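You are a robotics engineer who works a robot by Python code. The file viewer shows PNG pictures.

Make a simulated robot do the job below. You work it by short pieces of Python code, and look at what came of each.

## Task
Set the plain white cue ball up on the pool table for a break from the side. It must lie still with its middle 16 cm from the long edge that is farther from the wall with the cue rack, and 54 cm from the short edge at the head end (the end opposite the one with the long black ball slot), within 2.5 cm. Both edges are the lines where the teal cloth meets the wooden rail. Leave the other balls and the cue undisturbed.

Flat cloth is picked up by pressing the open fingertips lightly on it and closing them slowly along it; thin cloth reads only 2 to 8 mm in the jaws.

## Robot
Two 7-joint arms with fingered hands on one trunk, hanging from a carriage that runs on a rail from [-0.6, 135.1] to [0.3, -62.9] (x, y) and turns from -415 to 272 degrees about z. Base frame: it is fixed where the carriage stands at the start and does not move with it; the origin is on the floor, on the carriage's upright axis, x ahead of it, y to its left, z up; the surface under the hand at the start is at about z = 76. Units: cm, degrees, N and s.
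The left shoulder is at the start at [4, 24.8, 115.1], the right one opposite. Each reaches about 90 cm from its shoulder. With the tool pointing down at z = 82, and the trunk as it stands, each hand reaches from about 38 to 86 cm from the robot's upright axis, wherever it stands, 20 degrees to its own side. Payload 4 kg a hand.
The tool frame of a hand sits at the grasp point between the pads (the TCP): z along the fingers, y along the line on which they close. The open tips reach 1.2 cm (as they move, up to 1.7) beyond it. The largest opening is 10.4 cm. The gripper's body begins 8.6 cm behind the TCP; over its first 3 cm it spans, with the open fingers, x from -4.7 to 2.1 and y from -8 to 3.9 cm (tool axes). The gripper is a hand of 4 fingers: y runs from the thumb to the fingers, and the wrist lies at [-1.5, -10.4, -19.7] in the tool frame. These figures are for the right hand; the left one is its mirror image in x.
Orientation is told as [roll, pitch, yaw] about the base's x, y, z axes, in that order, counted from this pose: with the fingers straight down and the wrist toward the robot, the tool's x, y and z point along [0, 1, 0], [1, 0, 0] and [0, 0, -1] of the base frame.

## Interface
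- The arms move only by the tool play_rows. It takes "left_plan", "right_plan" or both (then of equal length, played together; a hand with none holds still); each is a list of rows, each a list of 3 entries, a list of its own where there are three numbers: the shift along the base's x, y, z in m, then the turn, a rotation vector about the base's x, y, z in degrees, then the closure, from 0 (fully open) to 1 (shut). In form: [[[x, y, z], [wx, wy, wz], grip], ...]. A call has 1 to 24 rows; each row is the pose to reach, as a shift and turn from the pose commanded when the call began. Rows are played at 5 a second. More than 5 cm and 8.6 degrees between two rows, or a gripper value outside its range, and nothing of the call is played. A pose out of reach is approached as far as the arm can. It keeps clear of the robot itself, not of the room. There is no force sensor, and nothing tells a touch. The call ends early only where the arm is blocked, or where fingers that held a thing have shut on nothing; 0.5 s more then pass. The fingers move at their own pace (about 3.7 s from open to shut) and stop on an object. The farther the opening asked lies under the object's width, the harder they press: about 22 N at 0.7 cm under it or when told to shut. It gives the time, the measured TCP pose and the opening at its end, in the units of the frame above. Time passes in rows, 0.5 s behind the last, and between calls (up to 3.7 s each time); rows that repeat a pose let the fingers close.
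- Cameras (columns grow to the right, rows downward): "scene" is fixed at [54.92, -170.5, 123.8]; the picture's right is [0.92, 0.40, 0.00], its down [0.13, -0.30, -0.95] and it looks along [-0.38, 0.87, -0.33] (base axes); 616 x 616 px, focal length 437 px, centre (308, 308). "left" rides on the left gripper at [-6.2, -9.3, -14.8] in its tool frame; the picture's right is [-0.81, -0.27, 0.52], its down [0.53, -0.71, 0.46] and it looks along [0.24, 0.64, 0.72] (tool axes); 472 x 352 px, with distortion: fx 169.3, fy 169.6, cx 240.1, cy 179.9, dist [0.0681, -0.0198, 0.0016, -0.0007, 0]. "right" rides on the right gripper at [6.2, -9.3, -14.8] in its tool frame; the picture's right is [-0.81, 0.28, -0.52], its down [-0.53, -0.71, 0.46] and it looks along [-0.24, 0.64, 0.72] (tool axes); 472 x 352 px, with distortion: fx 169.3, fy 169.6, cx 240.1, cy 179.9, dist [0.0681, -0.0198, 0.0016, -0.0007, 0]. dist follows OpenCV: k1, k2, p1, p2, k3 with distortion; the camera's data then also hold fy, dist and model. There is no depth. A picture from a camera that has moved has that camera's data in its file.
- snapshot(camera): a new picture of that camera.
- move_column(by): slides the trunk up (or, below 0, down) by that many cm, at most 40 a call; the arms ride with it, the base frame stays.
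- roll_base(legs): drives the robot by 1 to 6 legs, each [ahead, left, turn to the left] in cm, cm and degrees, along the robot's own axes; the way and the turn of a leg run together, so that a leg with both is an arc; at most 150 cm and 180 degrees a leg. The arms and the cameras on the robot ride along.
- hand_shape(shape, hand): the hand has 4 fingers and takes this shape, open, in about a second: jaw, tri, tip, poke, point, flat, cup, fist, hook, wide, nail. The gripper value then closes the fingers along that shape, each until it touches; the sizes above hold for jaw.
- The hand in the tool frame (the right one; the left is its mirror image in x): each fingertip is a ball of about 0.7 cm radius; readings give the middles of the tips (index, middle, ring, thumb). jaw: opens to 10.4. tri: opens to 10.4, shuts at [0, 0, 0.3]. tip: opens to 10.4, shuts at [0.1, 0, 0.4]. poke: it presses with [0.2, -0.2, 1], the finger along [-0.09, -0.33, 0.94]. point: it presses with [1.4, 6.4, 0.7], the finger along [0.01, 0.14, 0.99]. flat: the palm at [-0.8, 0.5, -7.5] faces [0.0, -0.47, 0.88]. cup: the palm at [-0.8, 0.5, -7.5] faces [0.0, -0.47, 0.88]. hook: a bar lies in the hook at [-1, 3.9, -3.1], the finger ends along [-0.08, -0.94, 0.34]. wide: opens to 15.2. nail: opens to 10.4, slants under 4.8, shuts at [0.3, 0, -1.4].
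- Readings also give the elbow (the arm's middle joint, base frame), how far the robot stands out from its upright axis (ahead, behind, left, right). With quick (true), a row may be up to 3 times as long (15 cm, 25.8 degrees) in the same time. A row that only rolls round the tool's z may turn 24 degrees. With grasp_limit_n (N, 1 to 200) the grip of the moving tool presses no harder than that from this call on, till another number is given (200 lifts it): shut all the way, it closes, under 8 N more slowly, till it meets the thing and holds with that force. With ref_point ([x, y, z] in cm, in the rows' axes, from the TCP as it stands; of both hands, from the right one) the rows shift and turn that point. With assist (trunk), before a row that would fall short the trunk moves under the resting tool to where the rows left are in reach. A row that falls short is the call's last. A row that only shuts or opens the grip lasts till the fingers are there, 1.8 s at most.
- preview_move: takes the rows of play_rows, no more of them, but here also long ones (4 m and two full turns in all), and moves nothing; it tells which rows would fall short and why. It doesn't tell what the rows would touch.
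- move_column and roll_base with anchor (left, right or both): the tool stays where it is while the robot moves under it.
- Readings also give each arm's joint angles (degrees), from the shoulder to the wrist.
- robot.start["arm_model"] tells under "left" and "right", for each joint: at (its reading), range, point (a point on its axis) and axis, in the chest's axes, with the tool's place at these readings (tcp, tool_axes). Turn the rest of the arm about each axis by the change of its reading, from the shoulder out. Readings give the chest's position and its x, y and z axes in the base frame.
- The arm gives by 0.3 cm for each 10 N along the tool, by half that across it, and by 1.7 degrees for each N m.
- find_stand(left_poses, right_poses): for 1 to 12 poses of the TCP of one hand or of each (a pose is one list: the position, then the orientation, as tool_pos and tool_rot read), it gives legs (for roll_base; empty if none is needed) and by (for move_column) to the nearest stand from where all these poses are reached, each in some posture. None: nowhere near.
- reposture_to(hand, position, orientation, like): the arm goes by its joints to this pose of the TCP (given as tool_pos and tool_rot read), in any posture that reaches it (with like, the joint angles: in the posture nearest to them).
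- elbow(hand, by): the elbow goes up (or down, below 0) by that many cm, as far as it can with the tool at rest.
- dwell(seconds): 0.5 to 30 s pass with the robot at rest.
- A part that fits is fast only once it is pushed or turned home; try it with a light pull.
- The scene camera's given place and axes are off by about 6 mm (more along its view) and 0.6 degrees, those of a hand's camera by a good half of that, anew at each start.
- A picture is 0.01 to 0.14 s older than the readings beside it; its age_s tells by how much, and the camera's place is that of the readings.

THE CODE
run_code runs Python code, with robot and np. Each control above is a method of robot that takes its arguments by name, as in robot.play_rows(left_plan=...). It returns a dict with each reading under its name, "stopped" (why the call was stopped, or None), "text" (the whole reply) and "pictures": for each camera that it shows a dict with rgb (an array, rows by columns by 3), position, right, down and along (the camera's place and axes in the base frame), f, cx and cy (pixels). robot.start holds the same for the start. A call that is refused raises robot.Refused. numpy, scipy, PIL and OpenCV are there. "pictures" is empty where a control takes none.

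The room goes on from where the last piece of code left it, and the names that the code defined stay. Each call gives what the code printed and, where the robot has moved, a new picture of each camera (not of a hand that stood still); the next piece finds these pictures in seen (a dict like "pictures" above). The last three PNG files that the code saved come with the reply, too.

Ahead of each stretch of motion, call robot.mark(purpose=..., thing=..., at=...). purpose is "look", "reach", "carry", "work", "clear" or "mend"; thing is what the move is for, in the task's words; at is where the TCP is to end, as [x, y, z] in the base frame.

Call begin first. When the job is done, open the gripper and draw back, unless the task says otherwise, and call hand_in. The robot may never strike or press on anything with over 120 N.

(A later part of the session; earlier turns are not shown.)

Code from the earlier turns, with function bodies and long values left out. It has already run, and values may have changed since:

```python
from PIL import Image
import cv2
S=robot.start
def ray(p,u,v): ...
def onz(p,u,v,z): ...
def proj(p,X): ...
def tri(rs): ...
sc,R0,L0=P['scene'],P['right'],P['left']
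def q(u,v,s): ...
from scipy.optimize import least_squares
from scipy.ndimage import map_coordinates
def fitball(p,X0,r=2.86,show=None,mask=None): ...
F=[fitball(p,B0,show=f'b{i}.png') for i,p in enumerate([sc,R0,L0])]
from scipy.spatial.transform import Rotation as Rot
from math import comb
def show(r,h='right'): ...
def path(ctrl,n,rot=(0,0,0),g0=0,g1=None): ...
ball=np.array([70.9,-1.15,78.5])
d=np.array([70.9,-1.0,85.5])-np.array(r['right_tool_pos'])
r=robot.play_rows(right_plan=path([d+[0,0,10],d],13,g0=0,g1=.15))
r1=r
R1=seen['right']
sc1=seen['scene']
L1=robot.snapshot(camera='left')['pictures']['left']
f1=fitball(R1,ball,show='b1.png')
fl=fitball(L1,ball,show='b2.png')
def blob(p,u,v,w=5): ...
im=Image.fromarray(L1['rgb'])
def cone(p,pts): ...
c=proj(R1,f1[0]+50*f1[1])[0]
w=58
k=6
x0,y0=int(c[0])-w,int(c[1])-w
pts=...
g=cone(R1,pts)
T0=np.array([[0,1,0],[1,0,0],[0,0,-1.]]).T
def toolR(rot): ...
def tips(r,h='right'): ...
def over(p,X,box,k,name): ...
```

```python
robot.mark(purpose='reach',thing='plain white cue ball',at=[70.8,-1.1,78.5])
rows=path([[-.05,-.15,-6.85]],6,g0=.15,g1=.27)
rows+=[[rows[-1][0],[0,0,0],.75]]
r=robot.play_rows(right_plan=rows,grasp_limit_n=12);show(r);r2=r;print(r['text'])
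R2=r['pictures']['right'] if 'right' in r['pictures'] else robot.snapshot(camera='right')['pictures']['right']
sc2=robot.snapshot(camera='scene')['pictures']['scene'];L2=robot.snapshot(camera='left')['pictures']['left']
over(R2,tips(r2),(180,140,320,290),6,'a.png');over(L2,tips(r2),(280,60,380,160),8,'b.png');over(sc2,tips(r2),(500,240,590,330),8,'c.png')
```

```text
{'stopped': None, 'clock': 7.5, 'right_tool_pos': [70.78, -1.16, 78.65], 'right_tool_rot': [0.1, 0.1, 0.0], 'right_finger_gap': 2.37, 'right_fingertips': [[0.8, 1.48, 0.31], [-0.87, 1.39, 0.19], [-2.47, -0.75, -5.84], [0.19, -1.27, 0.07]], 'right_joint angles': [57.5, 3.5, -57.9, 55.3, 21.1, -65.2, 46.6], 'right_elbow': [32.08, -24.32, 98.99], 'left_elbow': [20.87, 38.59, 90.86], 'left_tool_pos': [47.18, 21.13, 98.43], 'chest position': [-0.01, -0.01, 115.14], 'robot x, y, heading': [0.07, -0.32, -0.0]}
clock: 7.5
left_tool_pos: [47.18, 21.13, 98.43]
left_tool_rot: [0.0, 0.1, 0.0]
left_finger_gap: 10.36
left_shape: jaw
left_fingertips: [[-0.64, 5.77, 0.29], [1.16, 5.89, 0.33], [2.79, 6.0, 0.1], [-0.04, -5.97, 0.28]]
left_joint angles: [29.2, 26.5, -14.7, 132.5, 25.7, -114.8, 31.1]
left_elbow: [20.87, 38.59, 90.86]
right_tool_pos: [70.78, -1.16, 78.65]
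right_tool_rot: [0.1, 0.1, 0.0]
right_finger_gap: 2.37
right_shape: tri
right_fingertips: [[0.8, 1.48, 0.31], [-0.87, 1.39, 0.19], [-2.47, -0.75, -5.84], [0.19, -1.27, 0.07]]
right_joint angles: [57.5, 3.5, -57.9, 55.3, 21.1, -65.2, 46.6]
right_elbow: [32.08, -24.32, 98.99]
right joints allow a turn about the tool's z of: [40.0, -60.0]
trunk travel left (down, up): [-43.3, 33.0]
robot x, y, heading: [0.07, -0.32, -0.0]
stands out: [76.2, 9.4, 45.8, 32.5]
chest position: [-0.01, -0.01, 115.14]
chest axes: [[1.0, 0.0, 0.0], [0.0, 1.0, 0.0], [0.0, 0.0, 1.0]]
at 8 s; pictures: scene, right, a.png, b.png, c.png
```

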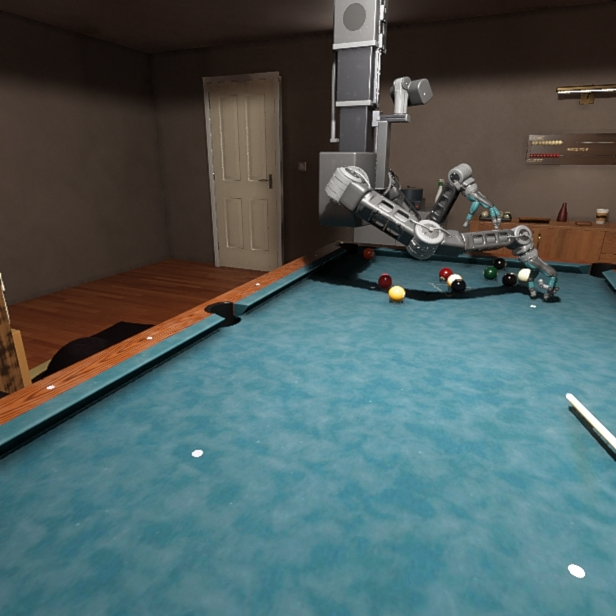

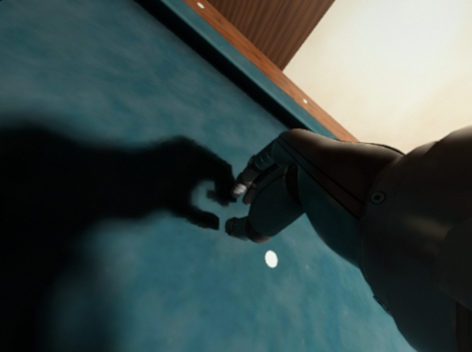

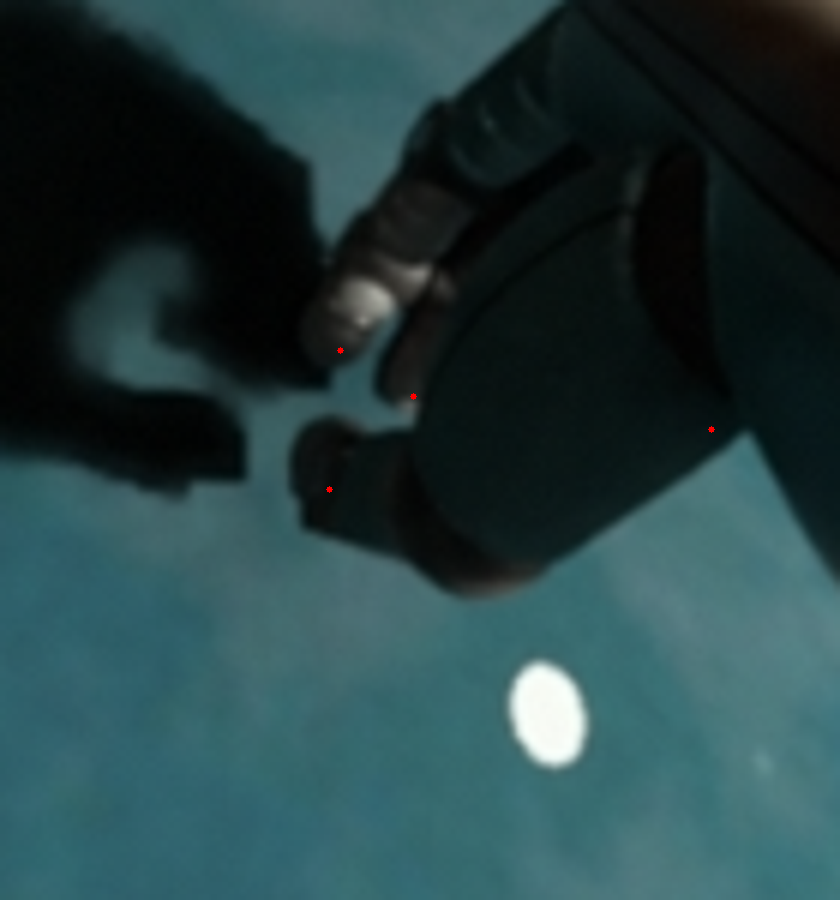

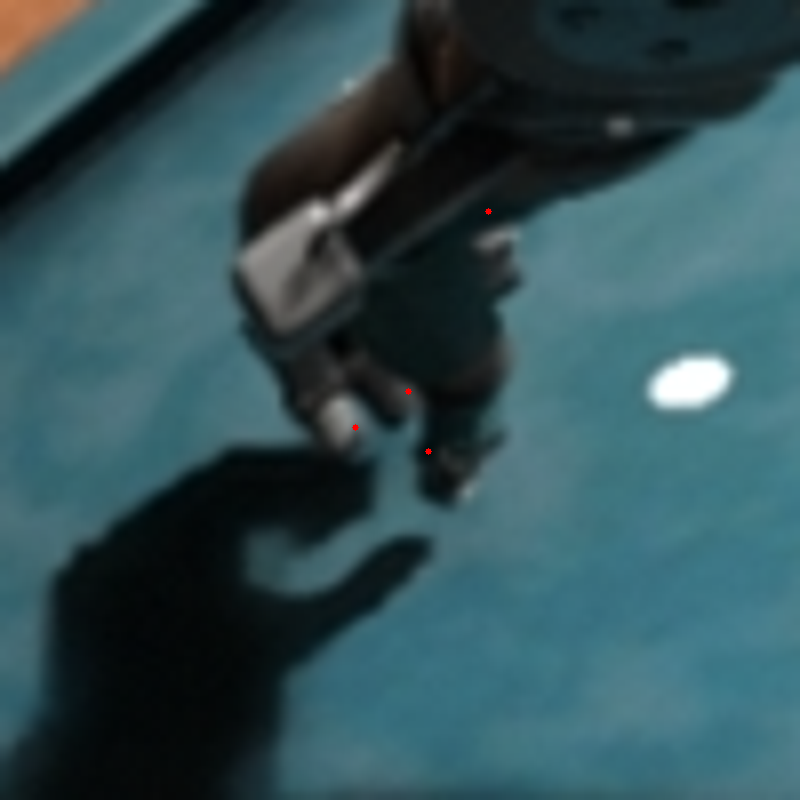

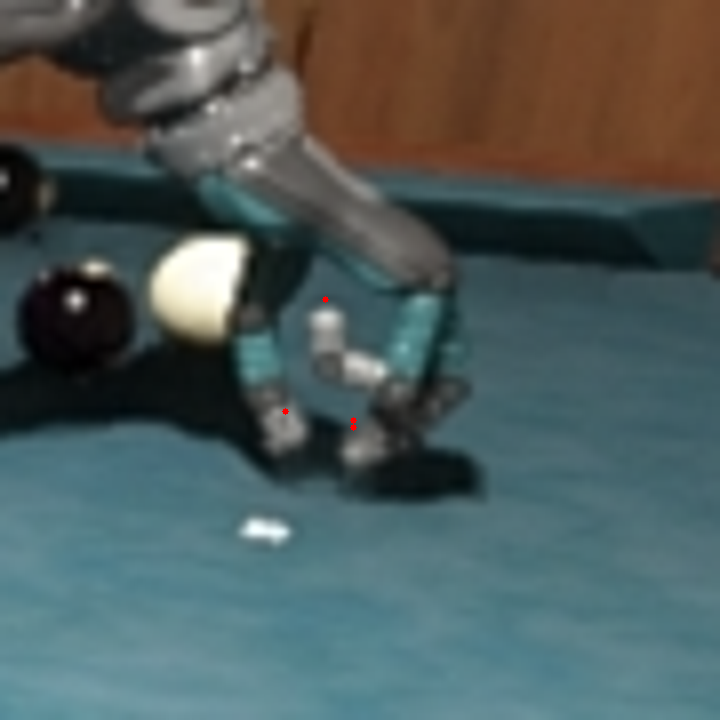

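```python
def snap(c):
    s=robot.snapshot(camera=c);p=s['pictures'][c];p['clock']=s.get('clock');return p
def big(p,name,s=3):
    im=Image.fromarray(p['rgb']);im.resize((im.width*s,im.height*s),Image.LANCZOS).save(name)
L3=snap('left');sc3=snap('scene');print(L3['clock'],sc3['clock'])
big(L2,'a.png',2);big(L3,'b.png',3)
ims=[Image.fromarray(p['rgb']).crop((340,230,616,320)).resize((276*5,450),Image.BICUBIC) for p in (sc1,sc2,sc3)]
Image.fromarray(np.vstack([np.array(i) for i in ims])).save('c.png')
```

```text
None None
at 9 s; pictures: a.png, b.png, c.png
```

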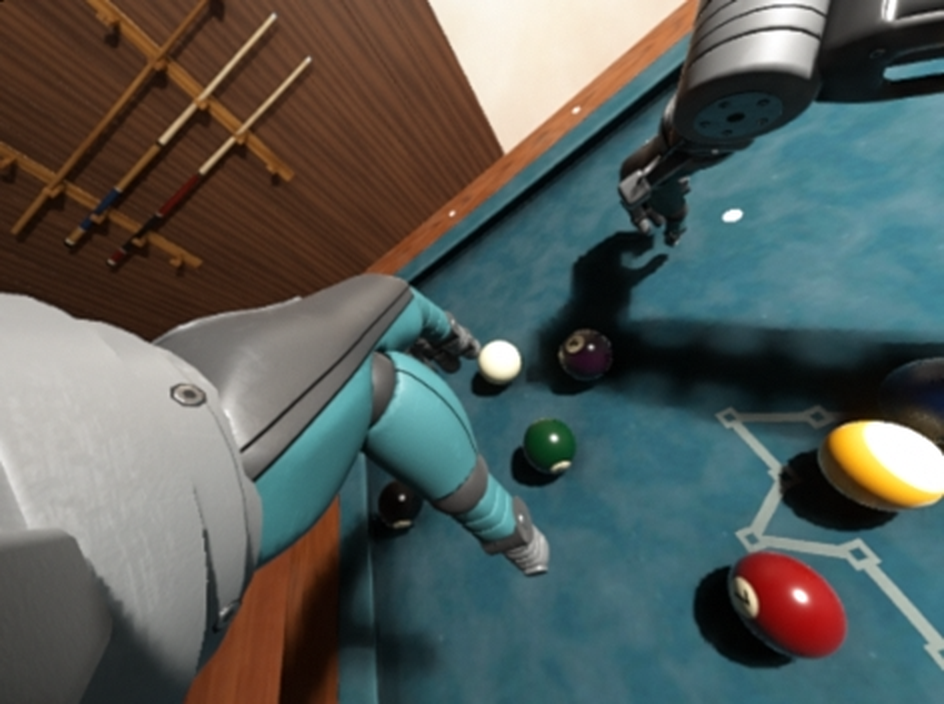

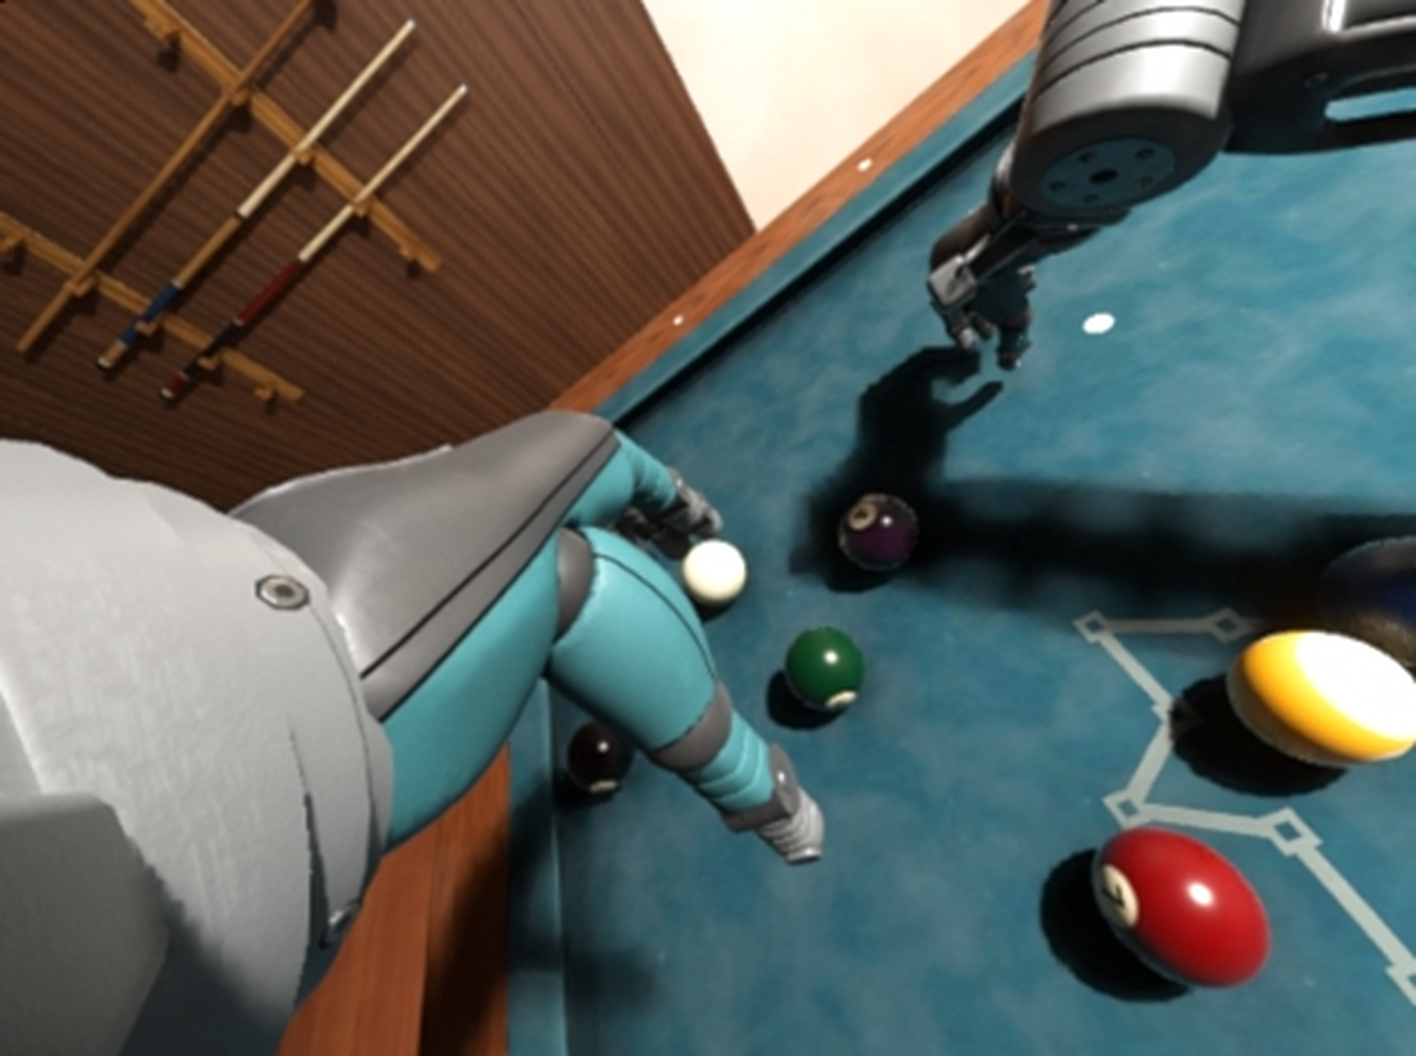

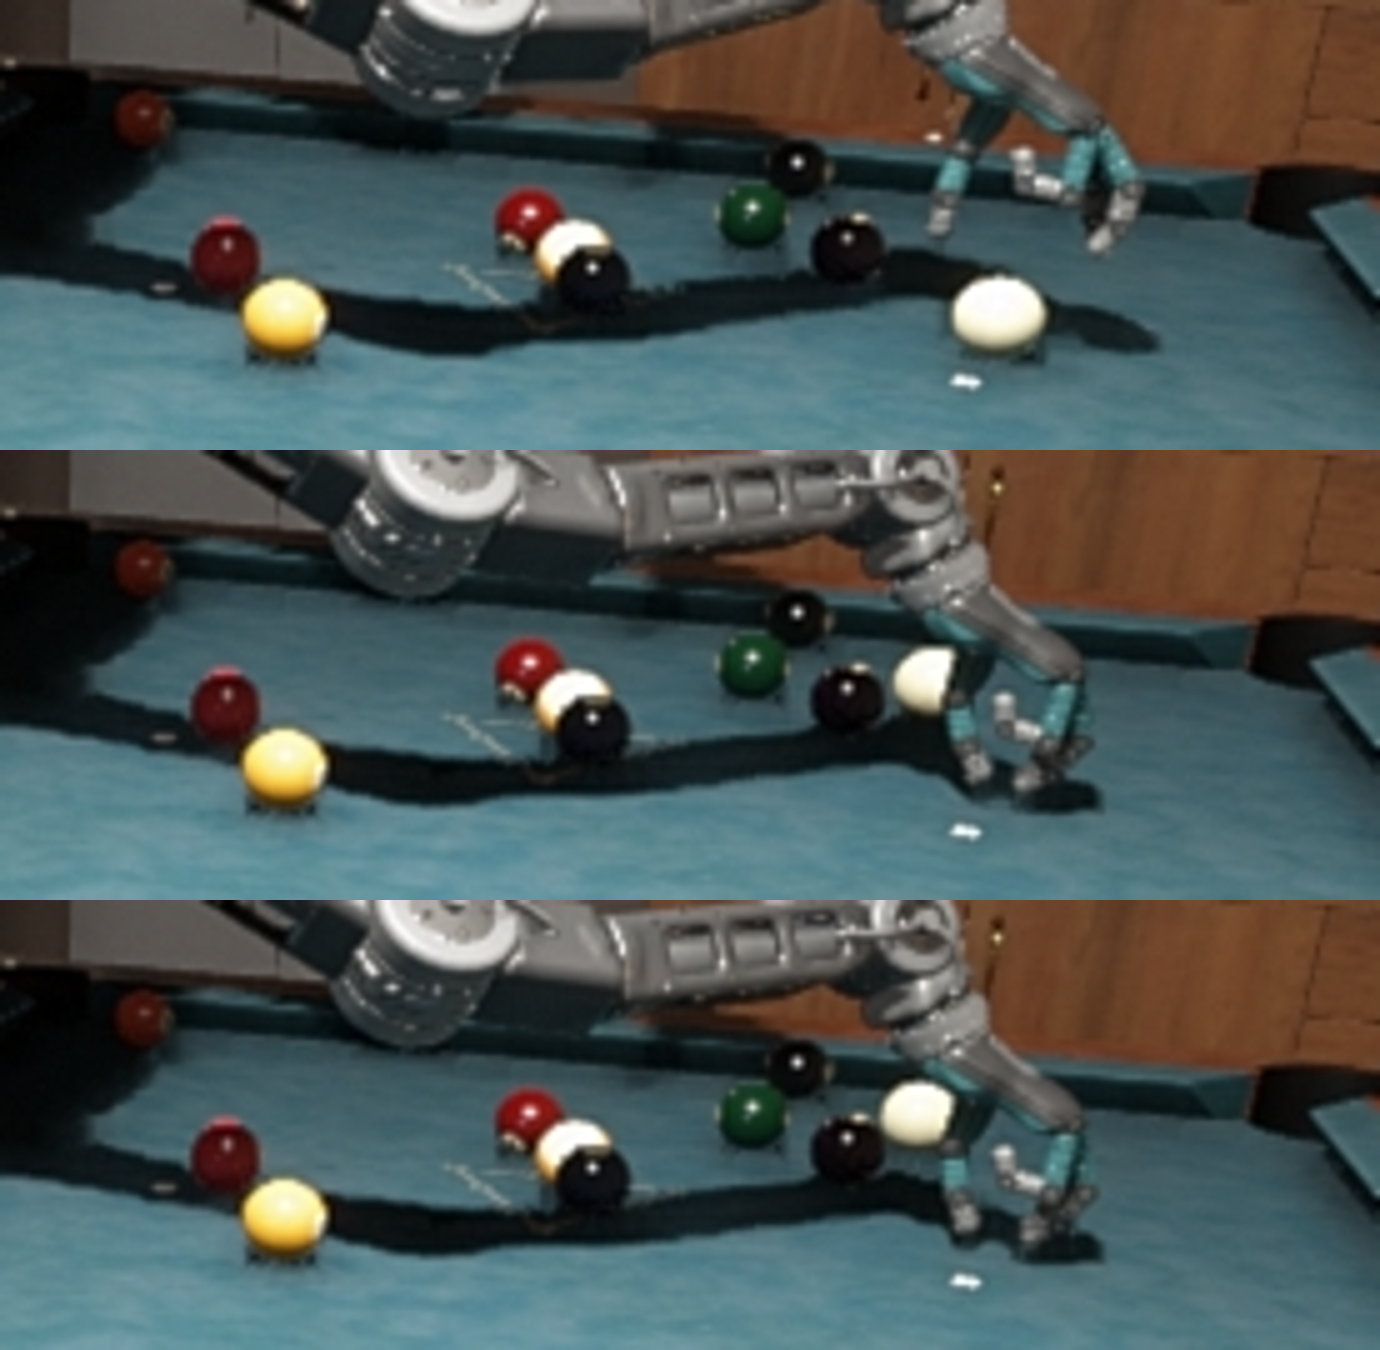

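```python
L4=snap('left');sc4=snap('scene');R4=snap('right')
for nm,p,uv in [('t2',L2,q(499,362,2)),('t3',L3,q(714,571,3)),('t4',L4,q(714,571,3))]:
    X=onz(p,*uv,78.8);f=fitball(p,X,show='b.png');print(nm,f[0]+f[1]*(78.8-f[0][2])/f[1][2],f[0]+f[1]*2.8575/np.sin(f[2]))
print('old',fl[0]+fl[1]*(78.8-fl[0][2])/fl[1][2])
for nm,uv,us in [('white',(714,571),(919,1114-900)),('purple',(879,532),(848,1151-900)),('green',(824,669),(753,1116-900)),('black',(598,758),(800,1068-900)),('maroon',(1178,905),(529,1122-900))]:
    print(nm,onz(L4,*q(*uv,3),78.8),tri([ray(L4,*q(*uv,3)),ray(sc4,340+q(*us,5)[0],230+q(*us,5)[1])]))
# side view of the fingers at the hover, on the plane of each finger
def ony(p,u,v,y):
    o,d=ray(p,u,v);return o+d*(y-o[1])/d[1]
tc=np.array(r1['right_tool_pos'])
for nm,(u,v),dy in [('ring tip',(356,246),-2.5),('ring dip low',(355,308),-2.6),('ring mid low',(400,315),-2.7),('ring pip low',(432,328),-2.8),('mid tip',(478,391),-.9),('thumb tip',(224,362),0),('thumb end',(222,380),0),('ball top',(319,441),-.2),('ball c',(319,502),-.2)]:
    print(nm,ony(sc1,500+q(u,v,8)[0],230+q(u,v,8)[1],tc[1]+dy)-tc)
over(sc,tips(S),(470,160,550,230),12,'a.png')
over(sc4,None,(510,250,580,315),14,'c.png')
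```

```text
t2 [66.71 24.09 78.8 ] [68.74 24.73 76.37]
t3 [66.02 28.23 78.8 ] [67.57 28.96 76.91]
t4 [66.04 28.22 78.8 ] [67.68 29.   76.79]
old [70.3  -0.94 78.8 ]
white [65.9  28.31 78.8 ] (array([66.45, 28.57, 78.15]), [0.02, 0.02])
purple [60.37 14.45 78.8 ] (array([61.02, 14.44, 77.89]), [0.04, 0.04])
green [52.93 22.85 78.8 ] (array([53.55, 23.1 , 77.87]), [0.21, 0.21])
black [55.71 43.67 78.8 ] (array([56.74, 44.92, 77.52]), [0.32, 0.32])
maroon [36.28 12.98 78.8 ] (array([36.55, 12.97, 78.12]), [0.3, 0.3])
ring tip [-0.46 -2.5   5.02]
ring dip low [-0.08 -2.6   2.36]
ring mid low [ 1.65 -2.7   2.24]
ring pip low [ 2.92 -2.8   1.82]
mid tip [ 5.32 -0.9  -1.17]
thumb tip [-4.58  0.   -1.14]
thumb end [-4.54  0.   -1.96]
ball top [-0.32 -0.2  -4.25]
ball c [ 0.11 -0.2  -7.02]
at 9 s; pictures: b.png, a.png, c.png
```

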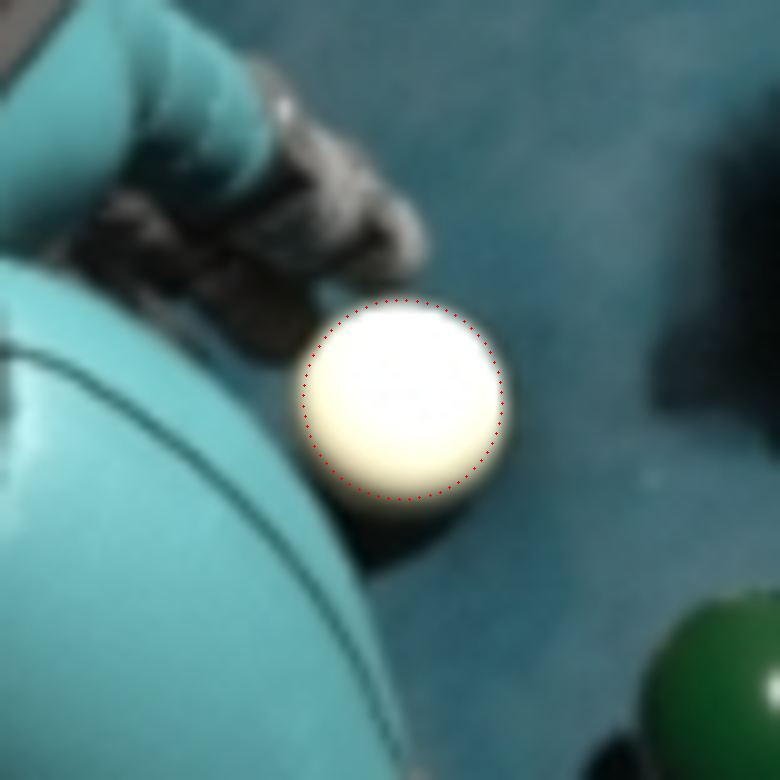

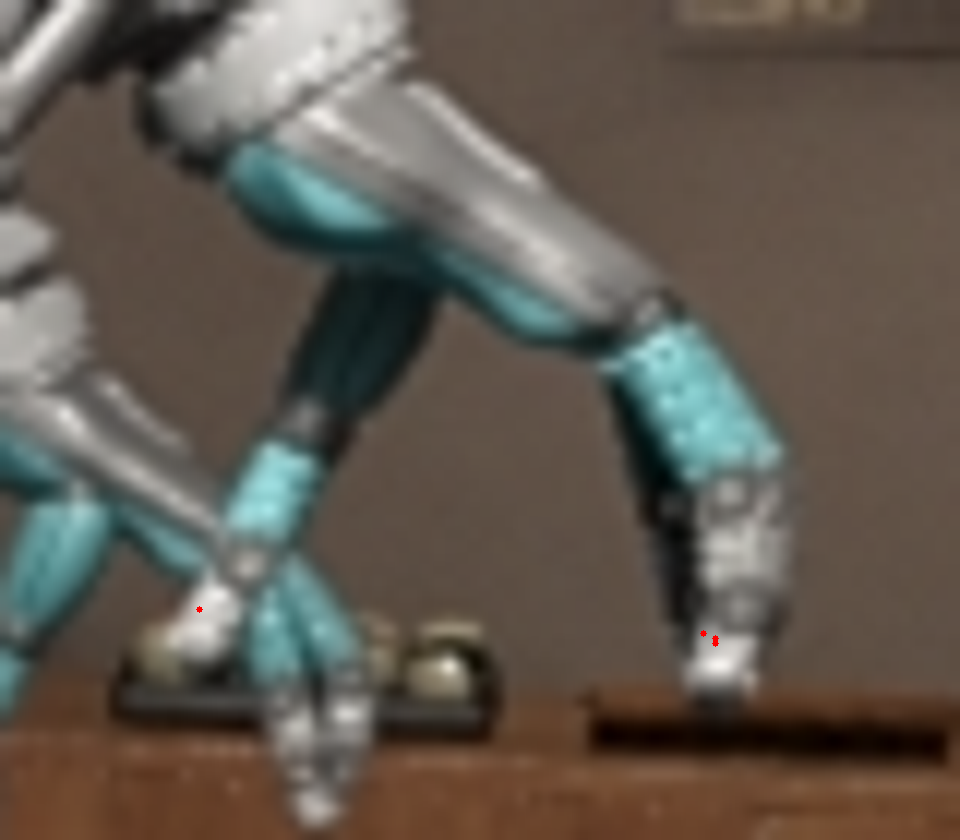

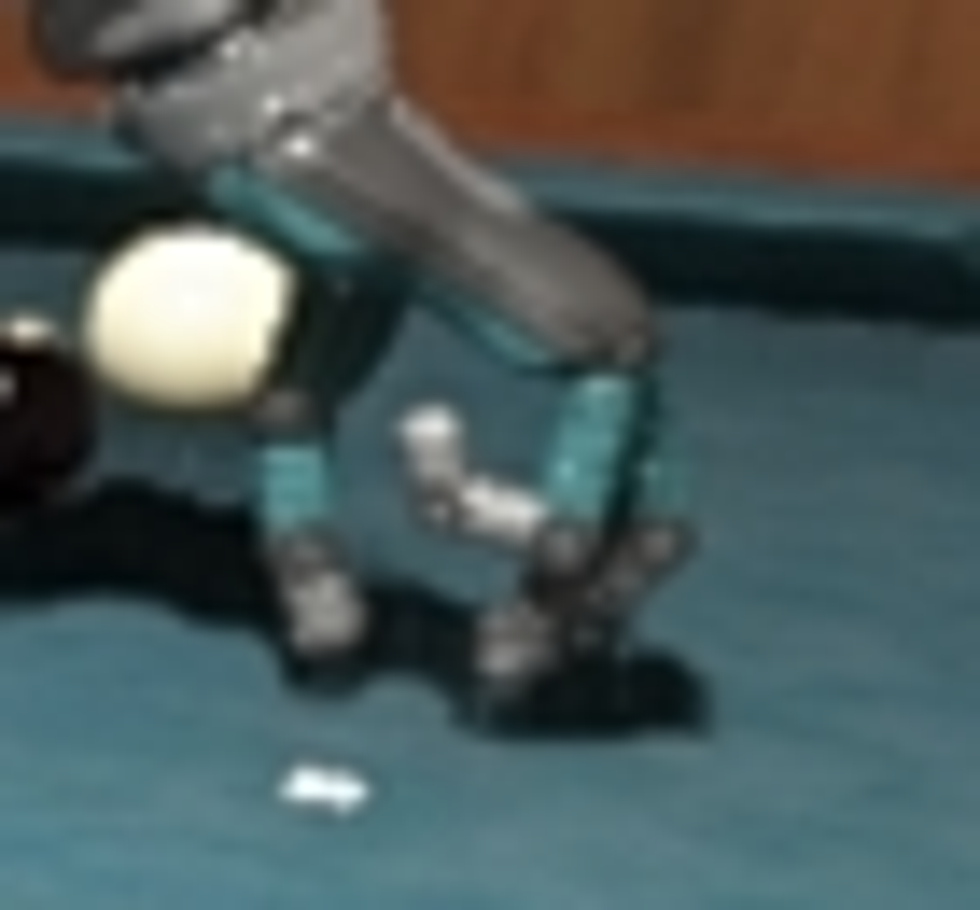

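```python
print(robot.snapshot(camera='scene')['text'])
over(L0,tips(S,'left'),(180,140,320,300),6,'a.png')
over(R0,tips(S,'right'),(180,140,320,300),6,'b.png')
over(sc,None,(0,230,380,470),4,'c.png')
print(L2.get('age_s'),sc2.get('age_s'),r2['pictures'].keys())
```

```text
taken
0.036 0.103 dict_keys([])
at 9 s; pictures: a.png, b.png, c.png
```

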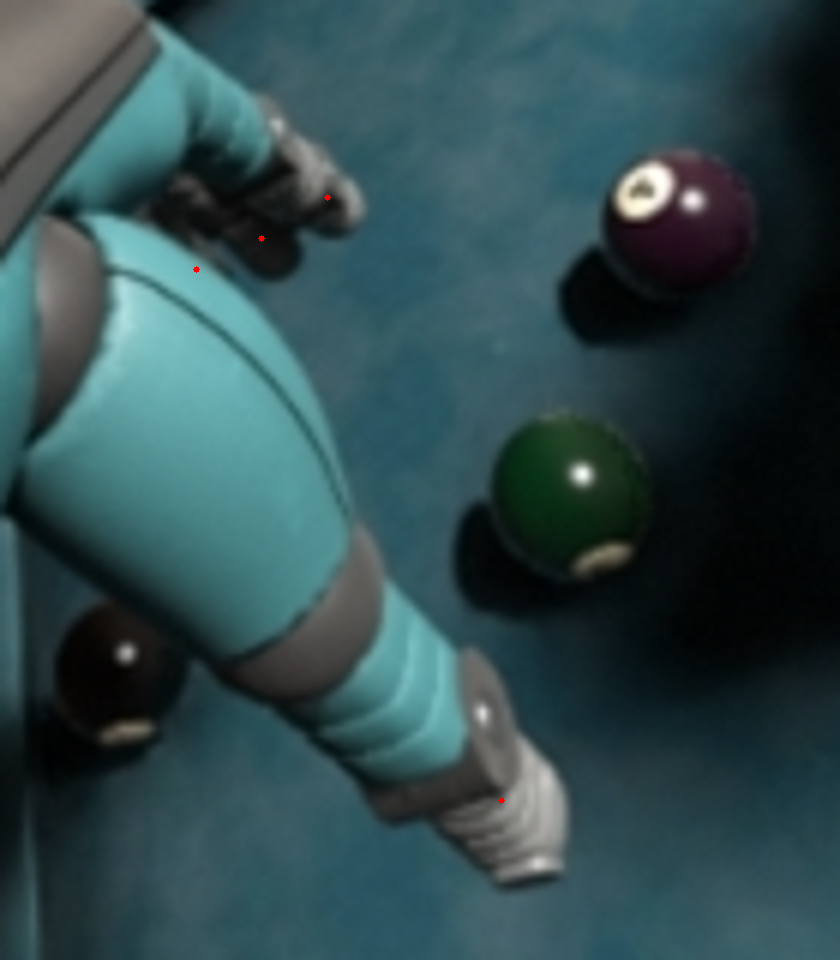

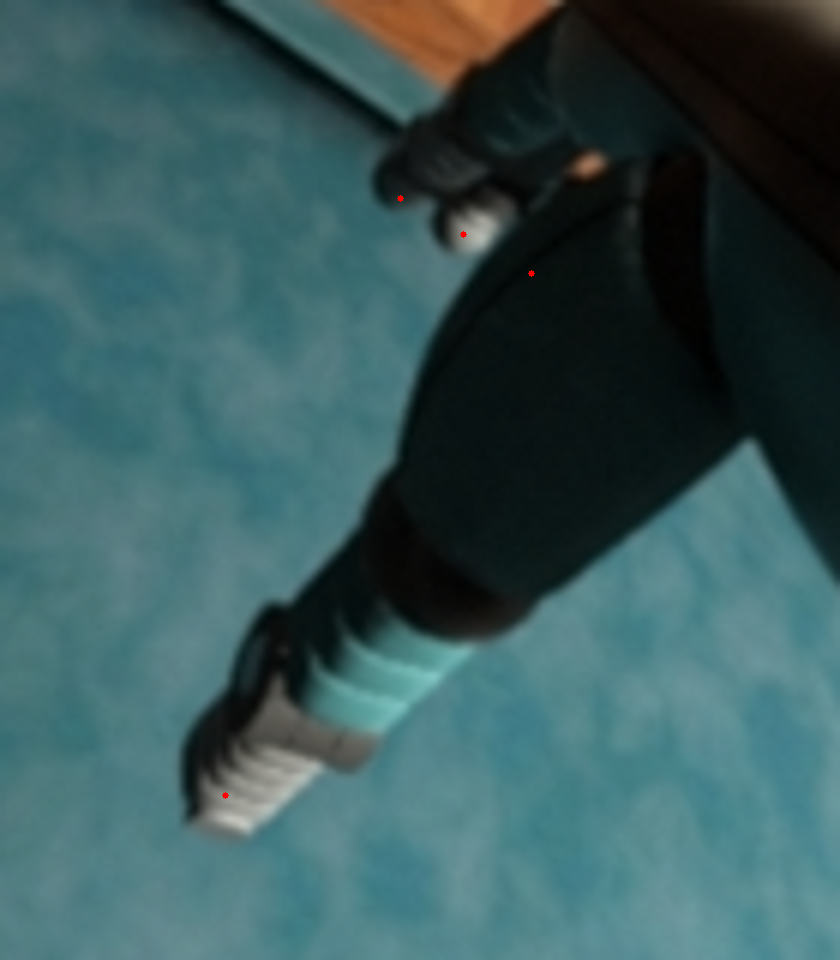

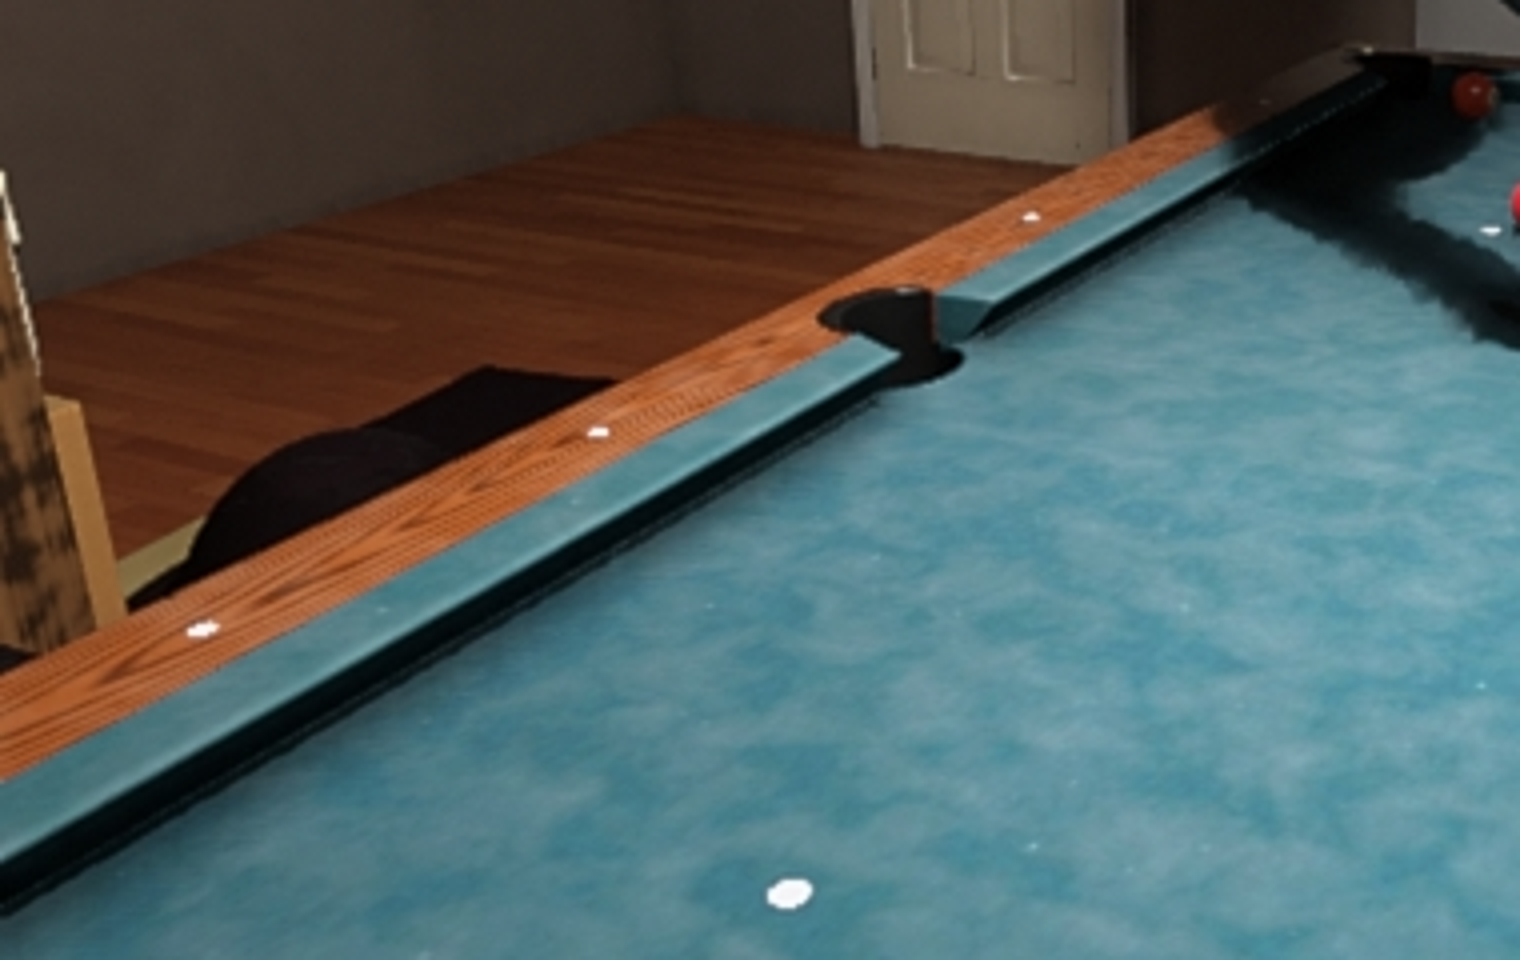

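```python
V={'sc':('s',sc),'sc1':('s',sc1),'sc2':('s',sc2),'sc4':('s',sc4),'L0':('l',L0),'L1':('l',L1),'L2':('l',L2),'L4':('l',L4),'R0':('r',R0),'R1':('r',R1),'R2':('r',R2)}
POSE={'L0':'La','L1':'La','L2':'La','L4':'La','R0':'R0','R1':'R1','R2':'R2'}
def cr(box,k,u,v): return box[0]+(u+.5)/k-.5,box[1]+(v+.5)/k-.5
PT=[]
def addp(v,kind,i,j,u,w_,w=5,sg=.3): PT.append((v,(kind,i,j),blob(V[v][1],u,w_,w),sg))
addp('sc','spot',-1,-1,197,453,9);addp('sc','spot',1,-1,576,570,13);addp('sc','spot',1,1,533,306,4);addp('sc','spot',-1,1,372,287,4)
addp('sc','dl',-1,-2,50,387,6);addp('sc','dl',-1,-1,149,338,5);addp('sc','dl',-1,1,257,284,4);addp('sc','ds',1,1,526,257,3)
addp('L0','spot',1,1,366,107,8);addp('L0','dl',1,3,226,106,3);addp('L0','dl',1,2,288,55,3)
addp('R0','spot',1,1,145,184,7);addp('R0','dl',1,3,131,57);addp('R0','dl',1,2,204,110)
addp('R1','spot',1,1,243,267,9);addp('R1','dl',1,3,191,44);addp('R1','dl',1,2,285,123,4)
addp('R2','spot',1,1,271,259,12);addp('R2','dl',1,3,200,5,4);addp('R2','dl',1,2,305,101,3)
EP=[]
def tpt(m,a,b,z):
    c,s=np.cos(np.radians(m['yaw'][0])),np.sin(np.radians(m['yaw'][0]));return np.array([m['c'][0]+c*a-s*b,m['c'][1]+s*a+c*b,z])
def totab(m,X):
    c,s=np.cos(np.radians(m['yaw'][0])),np.sin(np.radians(m['yaw'][0]));d=X[:2]-m['c'];return np.array([c*d[0]+s*d[1],-s*d[0]+c*d[1]])
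def ept(m,ax,sg,t): return tpt(m,sg*m['E'][0],t,m['z'][1]) if ax=='long' else tpt(m,t,sg*m['E'][1],m['z'][1])
def corr(m,c,p,pose=None):
    R=np.array([p['right'],p['down'],p['along']]).T;e=m['cam'+c];R2_=R@Rot.from_rotvec(e[3:],degrees=True).as_matrix();o=np.array(p['position'])+R@e[:3]
    if pose and 'pose'+pose in m:
        e=m['pose'+pose];o=o+e[:3];R2_=Rot.from_rotvec(e[3:],degrees=True).as_matrix()@R2_
    n=dict(p);n.update(position=o,right=R2_[:,0],down=R2_[:,1],along=R2_[:,2]);return n
def view(m,v): return corr(m,*V[v],POSE.get(v))
def adde(m,v,ax,sg,ts,w=4):
    p=view(m,v);a=p['rgb'].astype(float);ch=a[...,0]-a[...,2];n=0
    for t in ts:
        u0,u1=proj(p,[ept(m,ax,sg,t),ept(m,ax,sg,t+.5)]);tg=(u1-u0)/np.linalg.norm(u1-u0);nr=np.array([-tg[1],tg[0]])
        if not(6<u0[0]<a.shape[1]-7 and 6<u0[1]<a.shape[0]-7): continue
        ss=np.linspace(-w,w,81);pr=np.mean([map_coordinates(ch,(u0+k*tg+ss[:,None]*nr)[:,::-1].T,order=3) for k in range(-3,4)],0)
        g=abs(np.gradient(pr));i=g.argmax()
        if 3<i<77 and pr.max()>15 and pr.min()<0: EP.append((v,ax,sg,u0+ss[i]*nr));n+=1
    return n
M={'cams':np.zeros(6),'caml':np.zeros(6),'camr':np.zeros(6),'c':np.array([40.8,-64.2]),'yaw':np.zeros(1),'z':np.array([75.7,79.7]),'s':np.array([28.2]),'sp':np.array([28.3,56.2]),'D':np.array([64.8,121.]),'E':np.array([60.2,116.6]),'old':np.array([70.9,-1.2]),'new':np.array([66.3,28.3]),'purple':np.array([60.7,14.4]),'green':np.array([53.2,23.])}
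for k in set(POSE.values()): M['pose'+k]=np.zeros(6)
BL=[('L1','old',proj(L1,fl[0]+40*fl[1])[0],.4),('R0','old',proj(R0,F[1][0]+40*F[1][1])[0],.4),('R1','old',proj(R1,g[0]+40*g[1])[0],.8),('sc1','old',cr((500,230),8,319,504),.5),
 ('L4','new',(237.6,190.2),.5),('sc4','new',cr((510,250),14,188,318),.6),('L0','purple',cr((180,140),6,680,225),.4),('L0','green',cr((180,140),6,571,496),.4),('sc','purple',cr((300,220),5,1047,298),.4),('sc4','green',cr((340,230),5,753,216),.4)]
TP=[]
def addt(v,r,h,box,k,d):
    T=tips(r,h)
    for i,uv in d.items(): TP.append((v,T[i],cr(box,k,*uv)))
addt('L0',S,'left',(180,140),6,{0:(333,207),1:(270,249),3:(520,830)});addt('R0',S,'right',(180,140),6,{0:(400,181),1:(466,224),3:(222,785)})
addt('R1',r1,'right',(180,140),6,{0:(381,203),1:(448,251)});addt('R2',r2,'right',(180,140),6,{0:(335,335),1:(410,375)})
addt('L1',r1,'right',(280,40),8,{0:(231,386),1:(295,343),3:(485,505)});addt('L2',r2,'right',(280,60),8,{0:(345,432),1:(393,402),3:(440,478)})
addt('sc1',r1,'right',(500,230),8,{1:(478,391),2:(356,246),3:(224,362)});addt('sc2',r2,'right',(500,240),8,{2:(325,320),1:(358,449),3:(288,435)});addt('sc',S,'right',(470,160),12,{3:(197,638),2:(720,668)})
def feat(m,f):
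    k,i,j=f
    if k=='spot': return tpt(m,i*m['sp'][0],j*m['sp'][1],m['z'][0])
    if k=='dl': return tpt(m,i*m['D'][0],j*m['s'][0],m['z'][1])
    return tpt(m,i*m['s'][0],j*m['D'][1],m['z'][1])
def solve(M,verbose=True):
    ks=list(M);ix=np.cumsum([0]+[len(M[k]) for k in ks]);un=lambda x:{k:x[ix[i]:ix[i+1]] for i,k in enumerate(ks)}
    def res(x,parts=False):
        m=un(x);W={v:view(m,v) for v in V};o=[[],[],[],[],[]]
        for v,f,uv,sg in PT:o[0]+=list((proj(W[v],feat(m,f))[0]-uv)/sg)
        for v,n,uv,sg in BL:o[1]+=list((proj(W[v],np.r_[m[n],m['z'][0]+2.86] if len(m[n])==2 else m[n])[0]-uv)/sg)
        for v,X,uv in TP:o[2]+=list((proj(W[v],X)[0]-uv)*np.linalg.norm(X-W[v]['position'])/W[v]['f']/.22)
        for v,ax,sg,uv in EP:
            oo,d=ray(W[v],*uv);n=np.cross(ept(m,ax,sg,0)-oo,ept(m,ax,sg,10)-oo);o[3].append(n@d/np.linalg.norm(n)*W[v]['f']/.6)
        o[4]+=list(m['cams']/[.5,.5,.9,.45,.45,.45])+list(m['caml']/[.3,.3,.4,.3,.3,.3])+list(m['camr']/[.3,.3,.4,.3,.3,.3])
        for k in m:
            if k.startswith('pose'):o[4]+=list(m[k]/[.07,.07,.07,.1,.1,.1])
        return o if parts else np.concatenate(o)
    s=least_squares(res,np.concatenate([M[k] for k in ks]),loss='soft_l1',f_scale=2);m=un(s.x);sd=un(np.sqrt(np.diag(np.linalg.pinv(s.jac.T@s.jac))))
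    if verbose:
        for k in m:
            if not k.startswith('pose'):print(k,m[k],sd[k])
        for o in res(s.x,True):print('rms',np.sqrt(np.mean(np.square(o))) if o else 0,np.max(np.abs(o)) if o else 0)
    return m
M=solve(M,False)
print(adde(M,'sc','long',-1,np.r_[np.arange(-66,-10,5),np.arange(10,55,8)]),adde(M,'R0','long',1,np.arange(40,105,7)),adde(M,'R1','long',1,np.arange(62,100,7)),adde(M,'L0','long',1,np.arange(38,92,8),3),adde(M,'L0','short',1,np.arange(0,19,3)))
M=solve(M)
print('old ball in tool frame',toolR(r2['right_tool_rot']).T@(np.r_[M['old'],M['z'][0]+2.86]-r2['right_tool_pos']))
print('target',tpt(M,-M['E'][0]+16,-M['E'][1]+54,M['z'][0]+2.86))
```

```text
code11:64: RuntimeWarning: invalid value encountered in sqrt
  s=least_squares(res,np.concatenate([M[k] for k in ks]),loss='soft_l1',f_scale=2);m=un(s.x);sd=un(np.sqrt(np.diag(np.linalg.pinv(s.jac.T@s.jac))))
0 0 0 0 0
cams [ 1.6  -0.38 -0.61 -0.07 -0.58 -0.46] [0.52 0.21 0.54 0.07 0.17 0.08]
caml [-0.24  0.06  0.35  0.62  0.42  0.12] [0.15 0.15 0.19 0.21 0.2  0.17]
camr [ 0.03  0.31 -0.09 -0.12  0.03  0.3 ] [0.09 0.11 0.13 0.18 0.14 0.15]
c [ 41.13 -64.26] [0.21 0.24]
yaw [0.84] [0.17]
z [75.97 80.42] [0.09 0.13]
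s [27.81] [0.09]
sp [28.45 55.71] [0.11 0.2 ]
D [ 64.2  118.45] [0.22 1.14]
E [-116.21  337.31] [nan nan]
old [70.7  -1.28] [0.1  0.09]
new [66.09 28.04] [0.2  0.19]
purple [60.63 14.25] [0.12 0.11]
green [53.35 22.59] [0.12 0.13]
rms 1.142777818441755 4.2441099467102585
rms 0.742386372331981 1.5995667506147508
rms 0.816649107891296 2.7106528634833196
rms 0 0
rms 0.8726740211483501 3.1980329378533723
old ball in tool frame [-0.12 -0.08 -0.18]
target [ 177.48 -345.6    78.83]
at 9 s; pictures: none, as the robot has not moved
```

```python
M={k:v.copy() for k,v in M.items()};M['E']=np.array([59.8,116.0]);M['s']=np.array([28.,56.3,84.5]);M['ds']=np.array([28.])
def feat(m,f):
    k,i,j=f
    if k=='spot': return tpt(m,i*m['sp'][0],j*m['sp'][1],m['z'][0])
    if k=='dl': return tpt(m,i*m['D'][0],np.sign(j)*m['s'][abs(j)-1],m['z'][1])
    return tpt(m,i*m['ds'][0],j*m['D'][1],m['z'][1])
print(adde(M,'sc','long',-1,np.r_[np.arange(-66,-10,5),np.arange(10,55,8)]),adde(M,'R0','long',1,np.arange(40,105,7)),adde(M,'R1','long',1,np.arange(62,100,7)),adde(M,'L0','long',1,np.arange(38,92,8),3),adde(M,'L0','short',1,np.arange(0,19,3)))
M=solve(M)
for v,f,uv,sg in PT: print(v,f,np.array(uv),proj(view(M,v),feat(M,f))[0]-uv)
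print('old ball in tool frame',toolR(r2['right_tool_rot']).T@(np.r_[M['old'],M['z'][0]+2.86]-r2['right_tool_pos']))
print('target',tpt(M,-M['E'][0]+16,-M['E'][1]+54,M['z'][0]+2.86))
```

```text
18 10 5 7 6
cams [ 1.29 -0.2  -0.76  0.01 -0.51 -0.42] [0.5  0.17 0.55 0.06 0.16 0.09]
caml [-0.24  0.05  0.35  0.6   0.42  0.1 ] [0.15 0.14 0.18 0.21 0.19 0.16]
camr [ 0.01  0.31 -0.09 -0.1   0.06  0.26] [0.09 0.11 0.13 0.18 0.14 0.14]
c [ 40.97 -64.38] [0.2  0.24]
yaw [0.74] [0.18]
z [75.97 80.46] [0.09 0.13]
s [27.75 55.96 83.62] [0.13 0.21 0.27]
sp [28.51 55.87] [0.11 0.2 ]
D [ 64.13 118.87] [0.22 1.14]
E [ 60.07 115.84] [0.22 0.44]
old [70.69 -1.29] [0.1  0.08]
new [66.09 28.04] [0.2  0.19]
purple [60.63 14.25] [0.11 0.11]
green [53.35 22.58] [0.12 0.13]
ds [27.87] [0.19]
rms 1.1226514269234127 4.771526125697937
rms 0.7312491602669728 1.5319243768521082
rms 0.8173391617349801 2.714005135129531
rms 0.27132122380679263 0.565426823049771
rms 0.826549541474099 2.579873269220475
sc ('spot', -1, -1) [196.95 452.91] [ 0.45 -0.68]
sc ('spot', 1, -1) [576.12 570.59] [-0.04 -0.08]
sc ('spot', 1, 1) [532.63 305.75] [0.04 0.06]
sc ('spot', -1, 1) [372.34 287.13] [-0.09 -0.3 ]
sc ('dl', -1, -2) [ 50.17 386.92] [-1.43  0.95]
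sc ('dl', -1, -1) [149.24 337.54] [0.12 0.01]
sc ('dl', -1, 1) [257.36 283.76] [ 0.11 -0.27]
sc ('ds', 1, 1) [526.31 257.05] [0. 0.]
L0 ('spot', 1, 1) [365.82 107.34] [-0.22  0.05]
L0 ('dl', 1, 3) [225.62 106.32] [0.23 0.02]
L0 ('dl', 1, 2) [287.6   54.64] [ 0.25 -0.3 ]
R0 ('spot', 1, 1) [144.87 184.03] [-0.18  0.03]
R0 ('dl', 1, 3) [130.78  56.42] [-0.15  0.05]
R0 ('dl', 1, 2) [203.75 110.3 ] [ 0.18 -0.06]
R1 ('spot', 1, 1) [242.54 266.16] [ 0.02 -0.09]
R1 ('dl', 1, 3) [190.89  43.92] [-0.16  0.05]
R1 ('dl', 1, 2) [284.74 122.4 ] [0.33 0.2 ]
R2 ('spot', 1, 1) [270.86 258.64] [-0.22 -0.08]
R2 ('dl', 1, 3) [200.26   5.01] [0.08 0.01]
R2 ('dl', 1, 2) [304.76 100.81] [0.33 0.04]
old ball in tool frame [-0.13 -0.09 -0.18]
target [  -2.29 -126.78   78.83]
at 9 s; pictures: none, as the robot has not moved
```

```python
M={k:v.copy() for k,v in M.items()}
for i in(-1,1):
    for j in(-1,1): M[f'sp{i}{j}']=M['sp']*[i,j]
del M['sp']
def feat(m,f):
    k,i,j=f
    if k=='spot': return tpt(m,*m[f'sp{i}{j}'],m['z'][0])
    if k=='dl': return tpt(m,i*m['D'][0],np.sign(j)*m['s'][abs(j)-1],m['z'][1])
    return tpt(m,i*m['ds'][0],j*m['D'][1],m['z'][1])
M=solve(M)
for v,f,uv,sg in PT[:11]: print(v,f,np.array(uv),proj(view(M,v),feat(M,f))[0]-uv)
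print('old ball in tool frame',toolR(r2['right_tool_rot']).T@(np.r_[M['old'],M['z'][0]+2.86]-r2['right_tool_pos']))
print('target',tpt(M,-M['E'][0]+16,-M['E'][1]+54,M['z'][0]+2.86))
for v,X,uv in TP:
    p=view(M,v);print(v,(proj(p,X)[0]-uv)*np.linalg.norm(X-p['position'])/p['f'])
```

```text
cams [ 0.33 -0.27 -0.05  0.1  -0.14 -0.2 ] [0.42 0.34 0.58 0.12 0.14 0.13]
caml [-0.21 -0.21  0.12  0.2   0.29  0.1 ] [0.14 0.14 0.17 0.19 0.19 0.16]
camr [ 0.13  0.33 -0.12 -0.07 -0.29  0.16] [0.09 0.11 0.13 0.18 0.14 0.14]
c [ 40.33 -63.49] [0.33 0.31]
yaw [0.25] [0.24]
z [76.04 80.23] [0.09 0.17]
s [27.85 55.86 83.67] [0.14 0.2  0.26]
D [ 64.44 119.47] [0.21 1.28]
E [ 60.34 115.66] [0.21 0.44]
old [70.63 -1.22] [0.1  0.08]
new [66.11 28.14] [0.18 0.18]
purple [60.64 14.26] [0.11 0.11]
green [53.33 22.61] [0.12 0.13]
ds [27.97] [0.32]
sp-1-1 [-28.14 -56.7 ] [0.27 0.25]
sp-11 [-28.24  54.86] [0.2  0.56]
sp1-1 [ 28.69 -56.58] [0.53 0.34]
sp11 [28.61 55.27] [0.2  0.23]
rms 0.23419937854496278 0.6960044679910501
rms 0.4924563975119875 1.115077440722132
rms 0.8151114231573208 2.533509572710436
rms 0.1281385663305531 0.34168688627639415
rms 0.4800821498510883 1.0923484323813148
sc ('spot', -1, -1) [196.95 452.91] [-0.  0.]
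sc ('spot', 1, -1) [576.12 570.59] [ 0. -0.]
sc ('spot', 1, 1) [532.63 305.75] [ 0.12 -0.21]
sc ('spot', -1, 1) [372.34 287.13] [-0.  0.]
sc ('dl', -1, -2) [ 50.17 386.92] [0.01 0.02]
sc ('dl', -1, -1) [149.24 337.54] [0.02 0.05]
sc ('dl', -1, 1) [257.36 283.76] [-0.01 -0.01]
sc ('ds', 1, 1) [526.31 257.05] [ 0. -0.]
L0 ('spot', 1, 1) [365.82 107.34] [-0.02 -0.03]
L0 ('dl', 1, 3) [225.62 106.32] [-0.07  0.13]
L0 ('dl', 1, 2) [287.6   54.64] [ 0.11 -0.06]
old ball in tool frame [-0.06 -0.15 -0.25]
target [  -3.73 -125.33   78.9 ]
L0 [-0.04  0.08]
L0 [-0.12  0.08]
L0 [-0.09 -0.06]
R0 [0.02 0.06]
R0 [-0.06 -0.08]
R0 [ 0.07 -0.27]
R1 [-0.04  0.2 ]
R1 [-0.05  0.16]
R2 [ 0.08 -0.07]
R2 [0.03 0.04]
L1 [0.27 0.08]
L1 [0.05 0.07]
L1 [-0.13 -0.01]
L2 [0.27 0.28]
L2 [0.45 0.04]
L2 [-0.54 -0.56]
sc1 [-0.17  0.06]
sc1 [-0.03  0.13]
sc1 [0.14 0.1 ]
sc2 [ 0.16 -0.14]
sc2 [-0.09 -0.15]
sc2 [ 0.02 -0.27]
sc [ 0.18 -0.06]
sc [-0.03 -0.03]
at 9 s; pictures: none, as the robot has not moved
```

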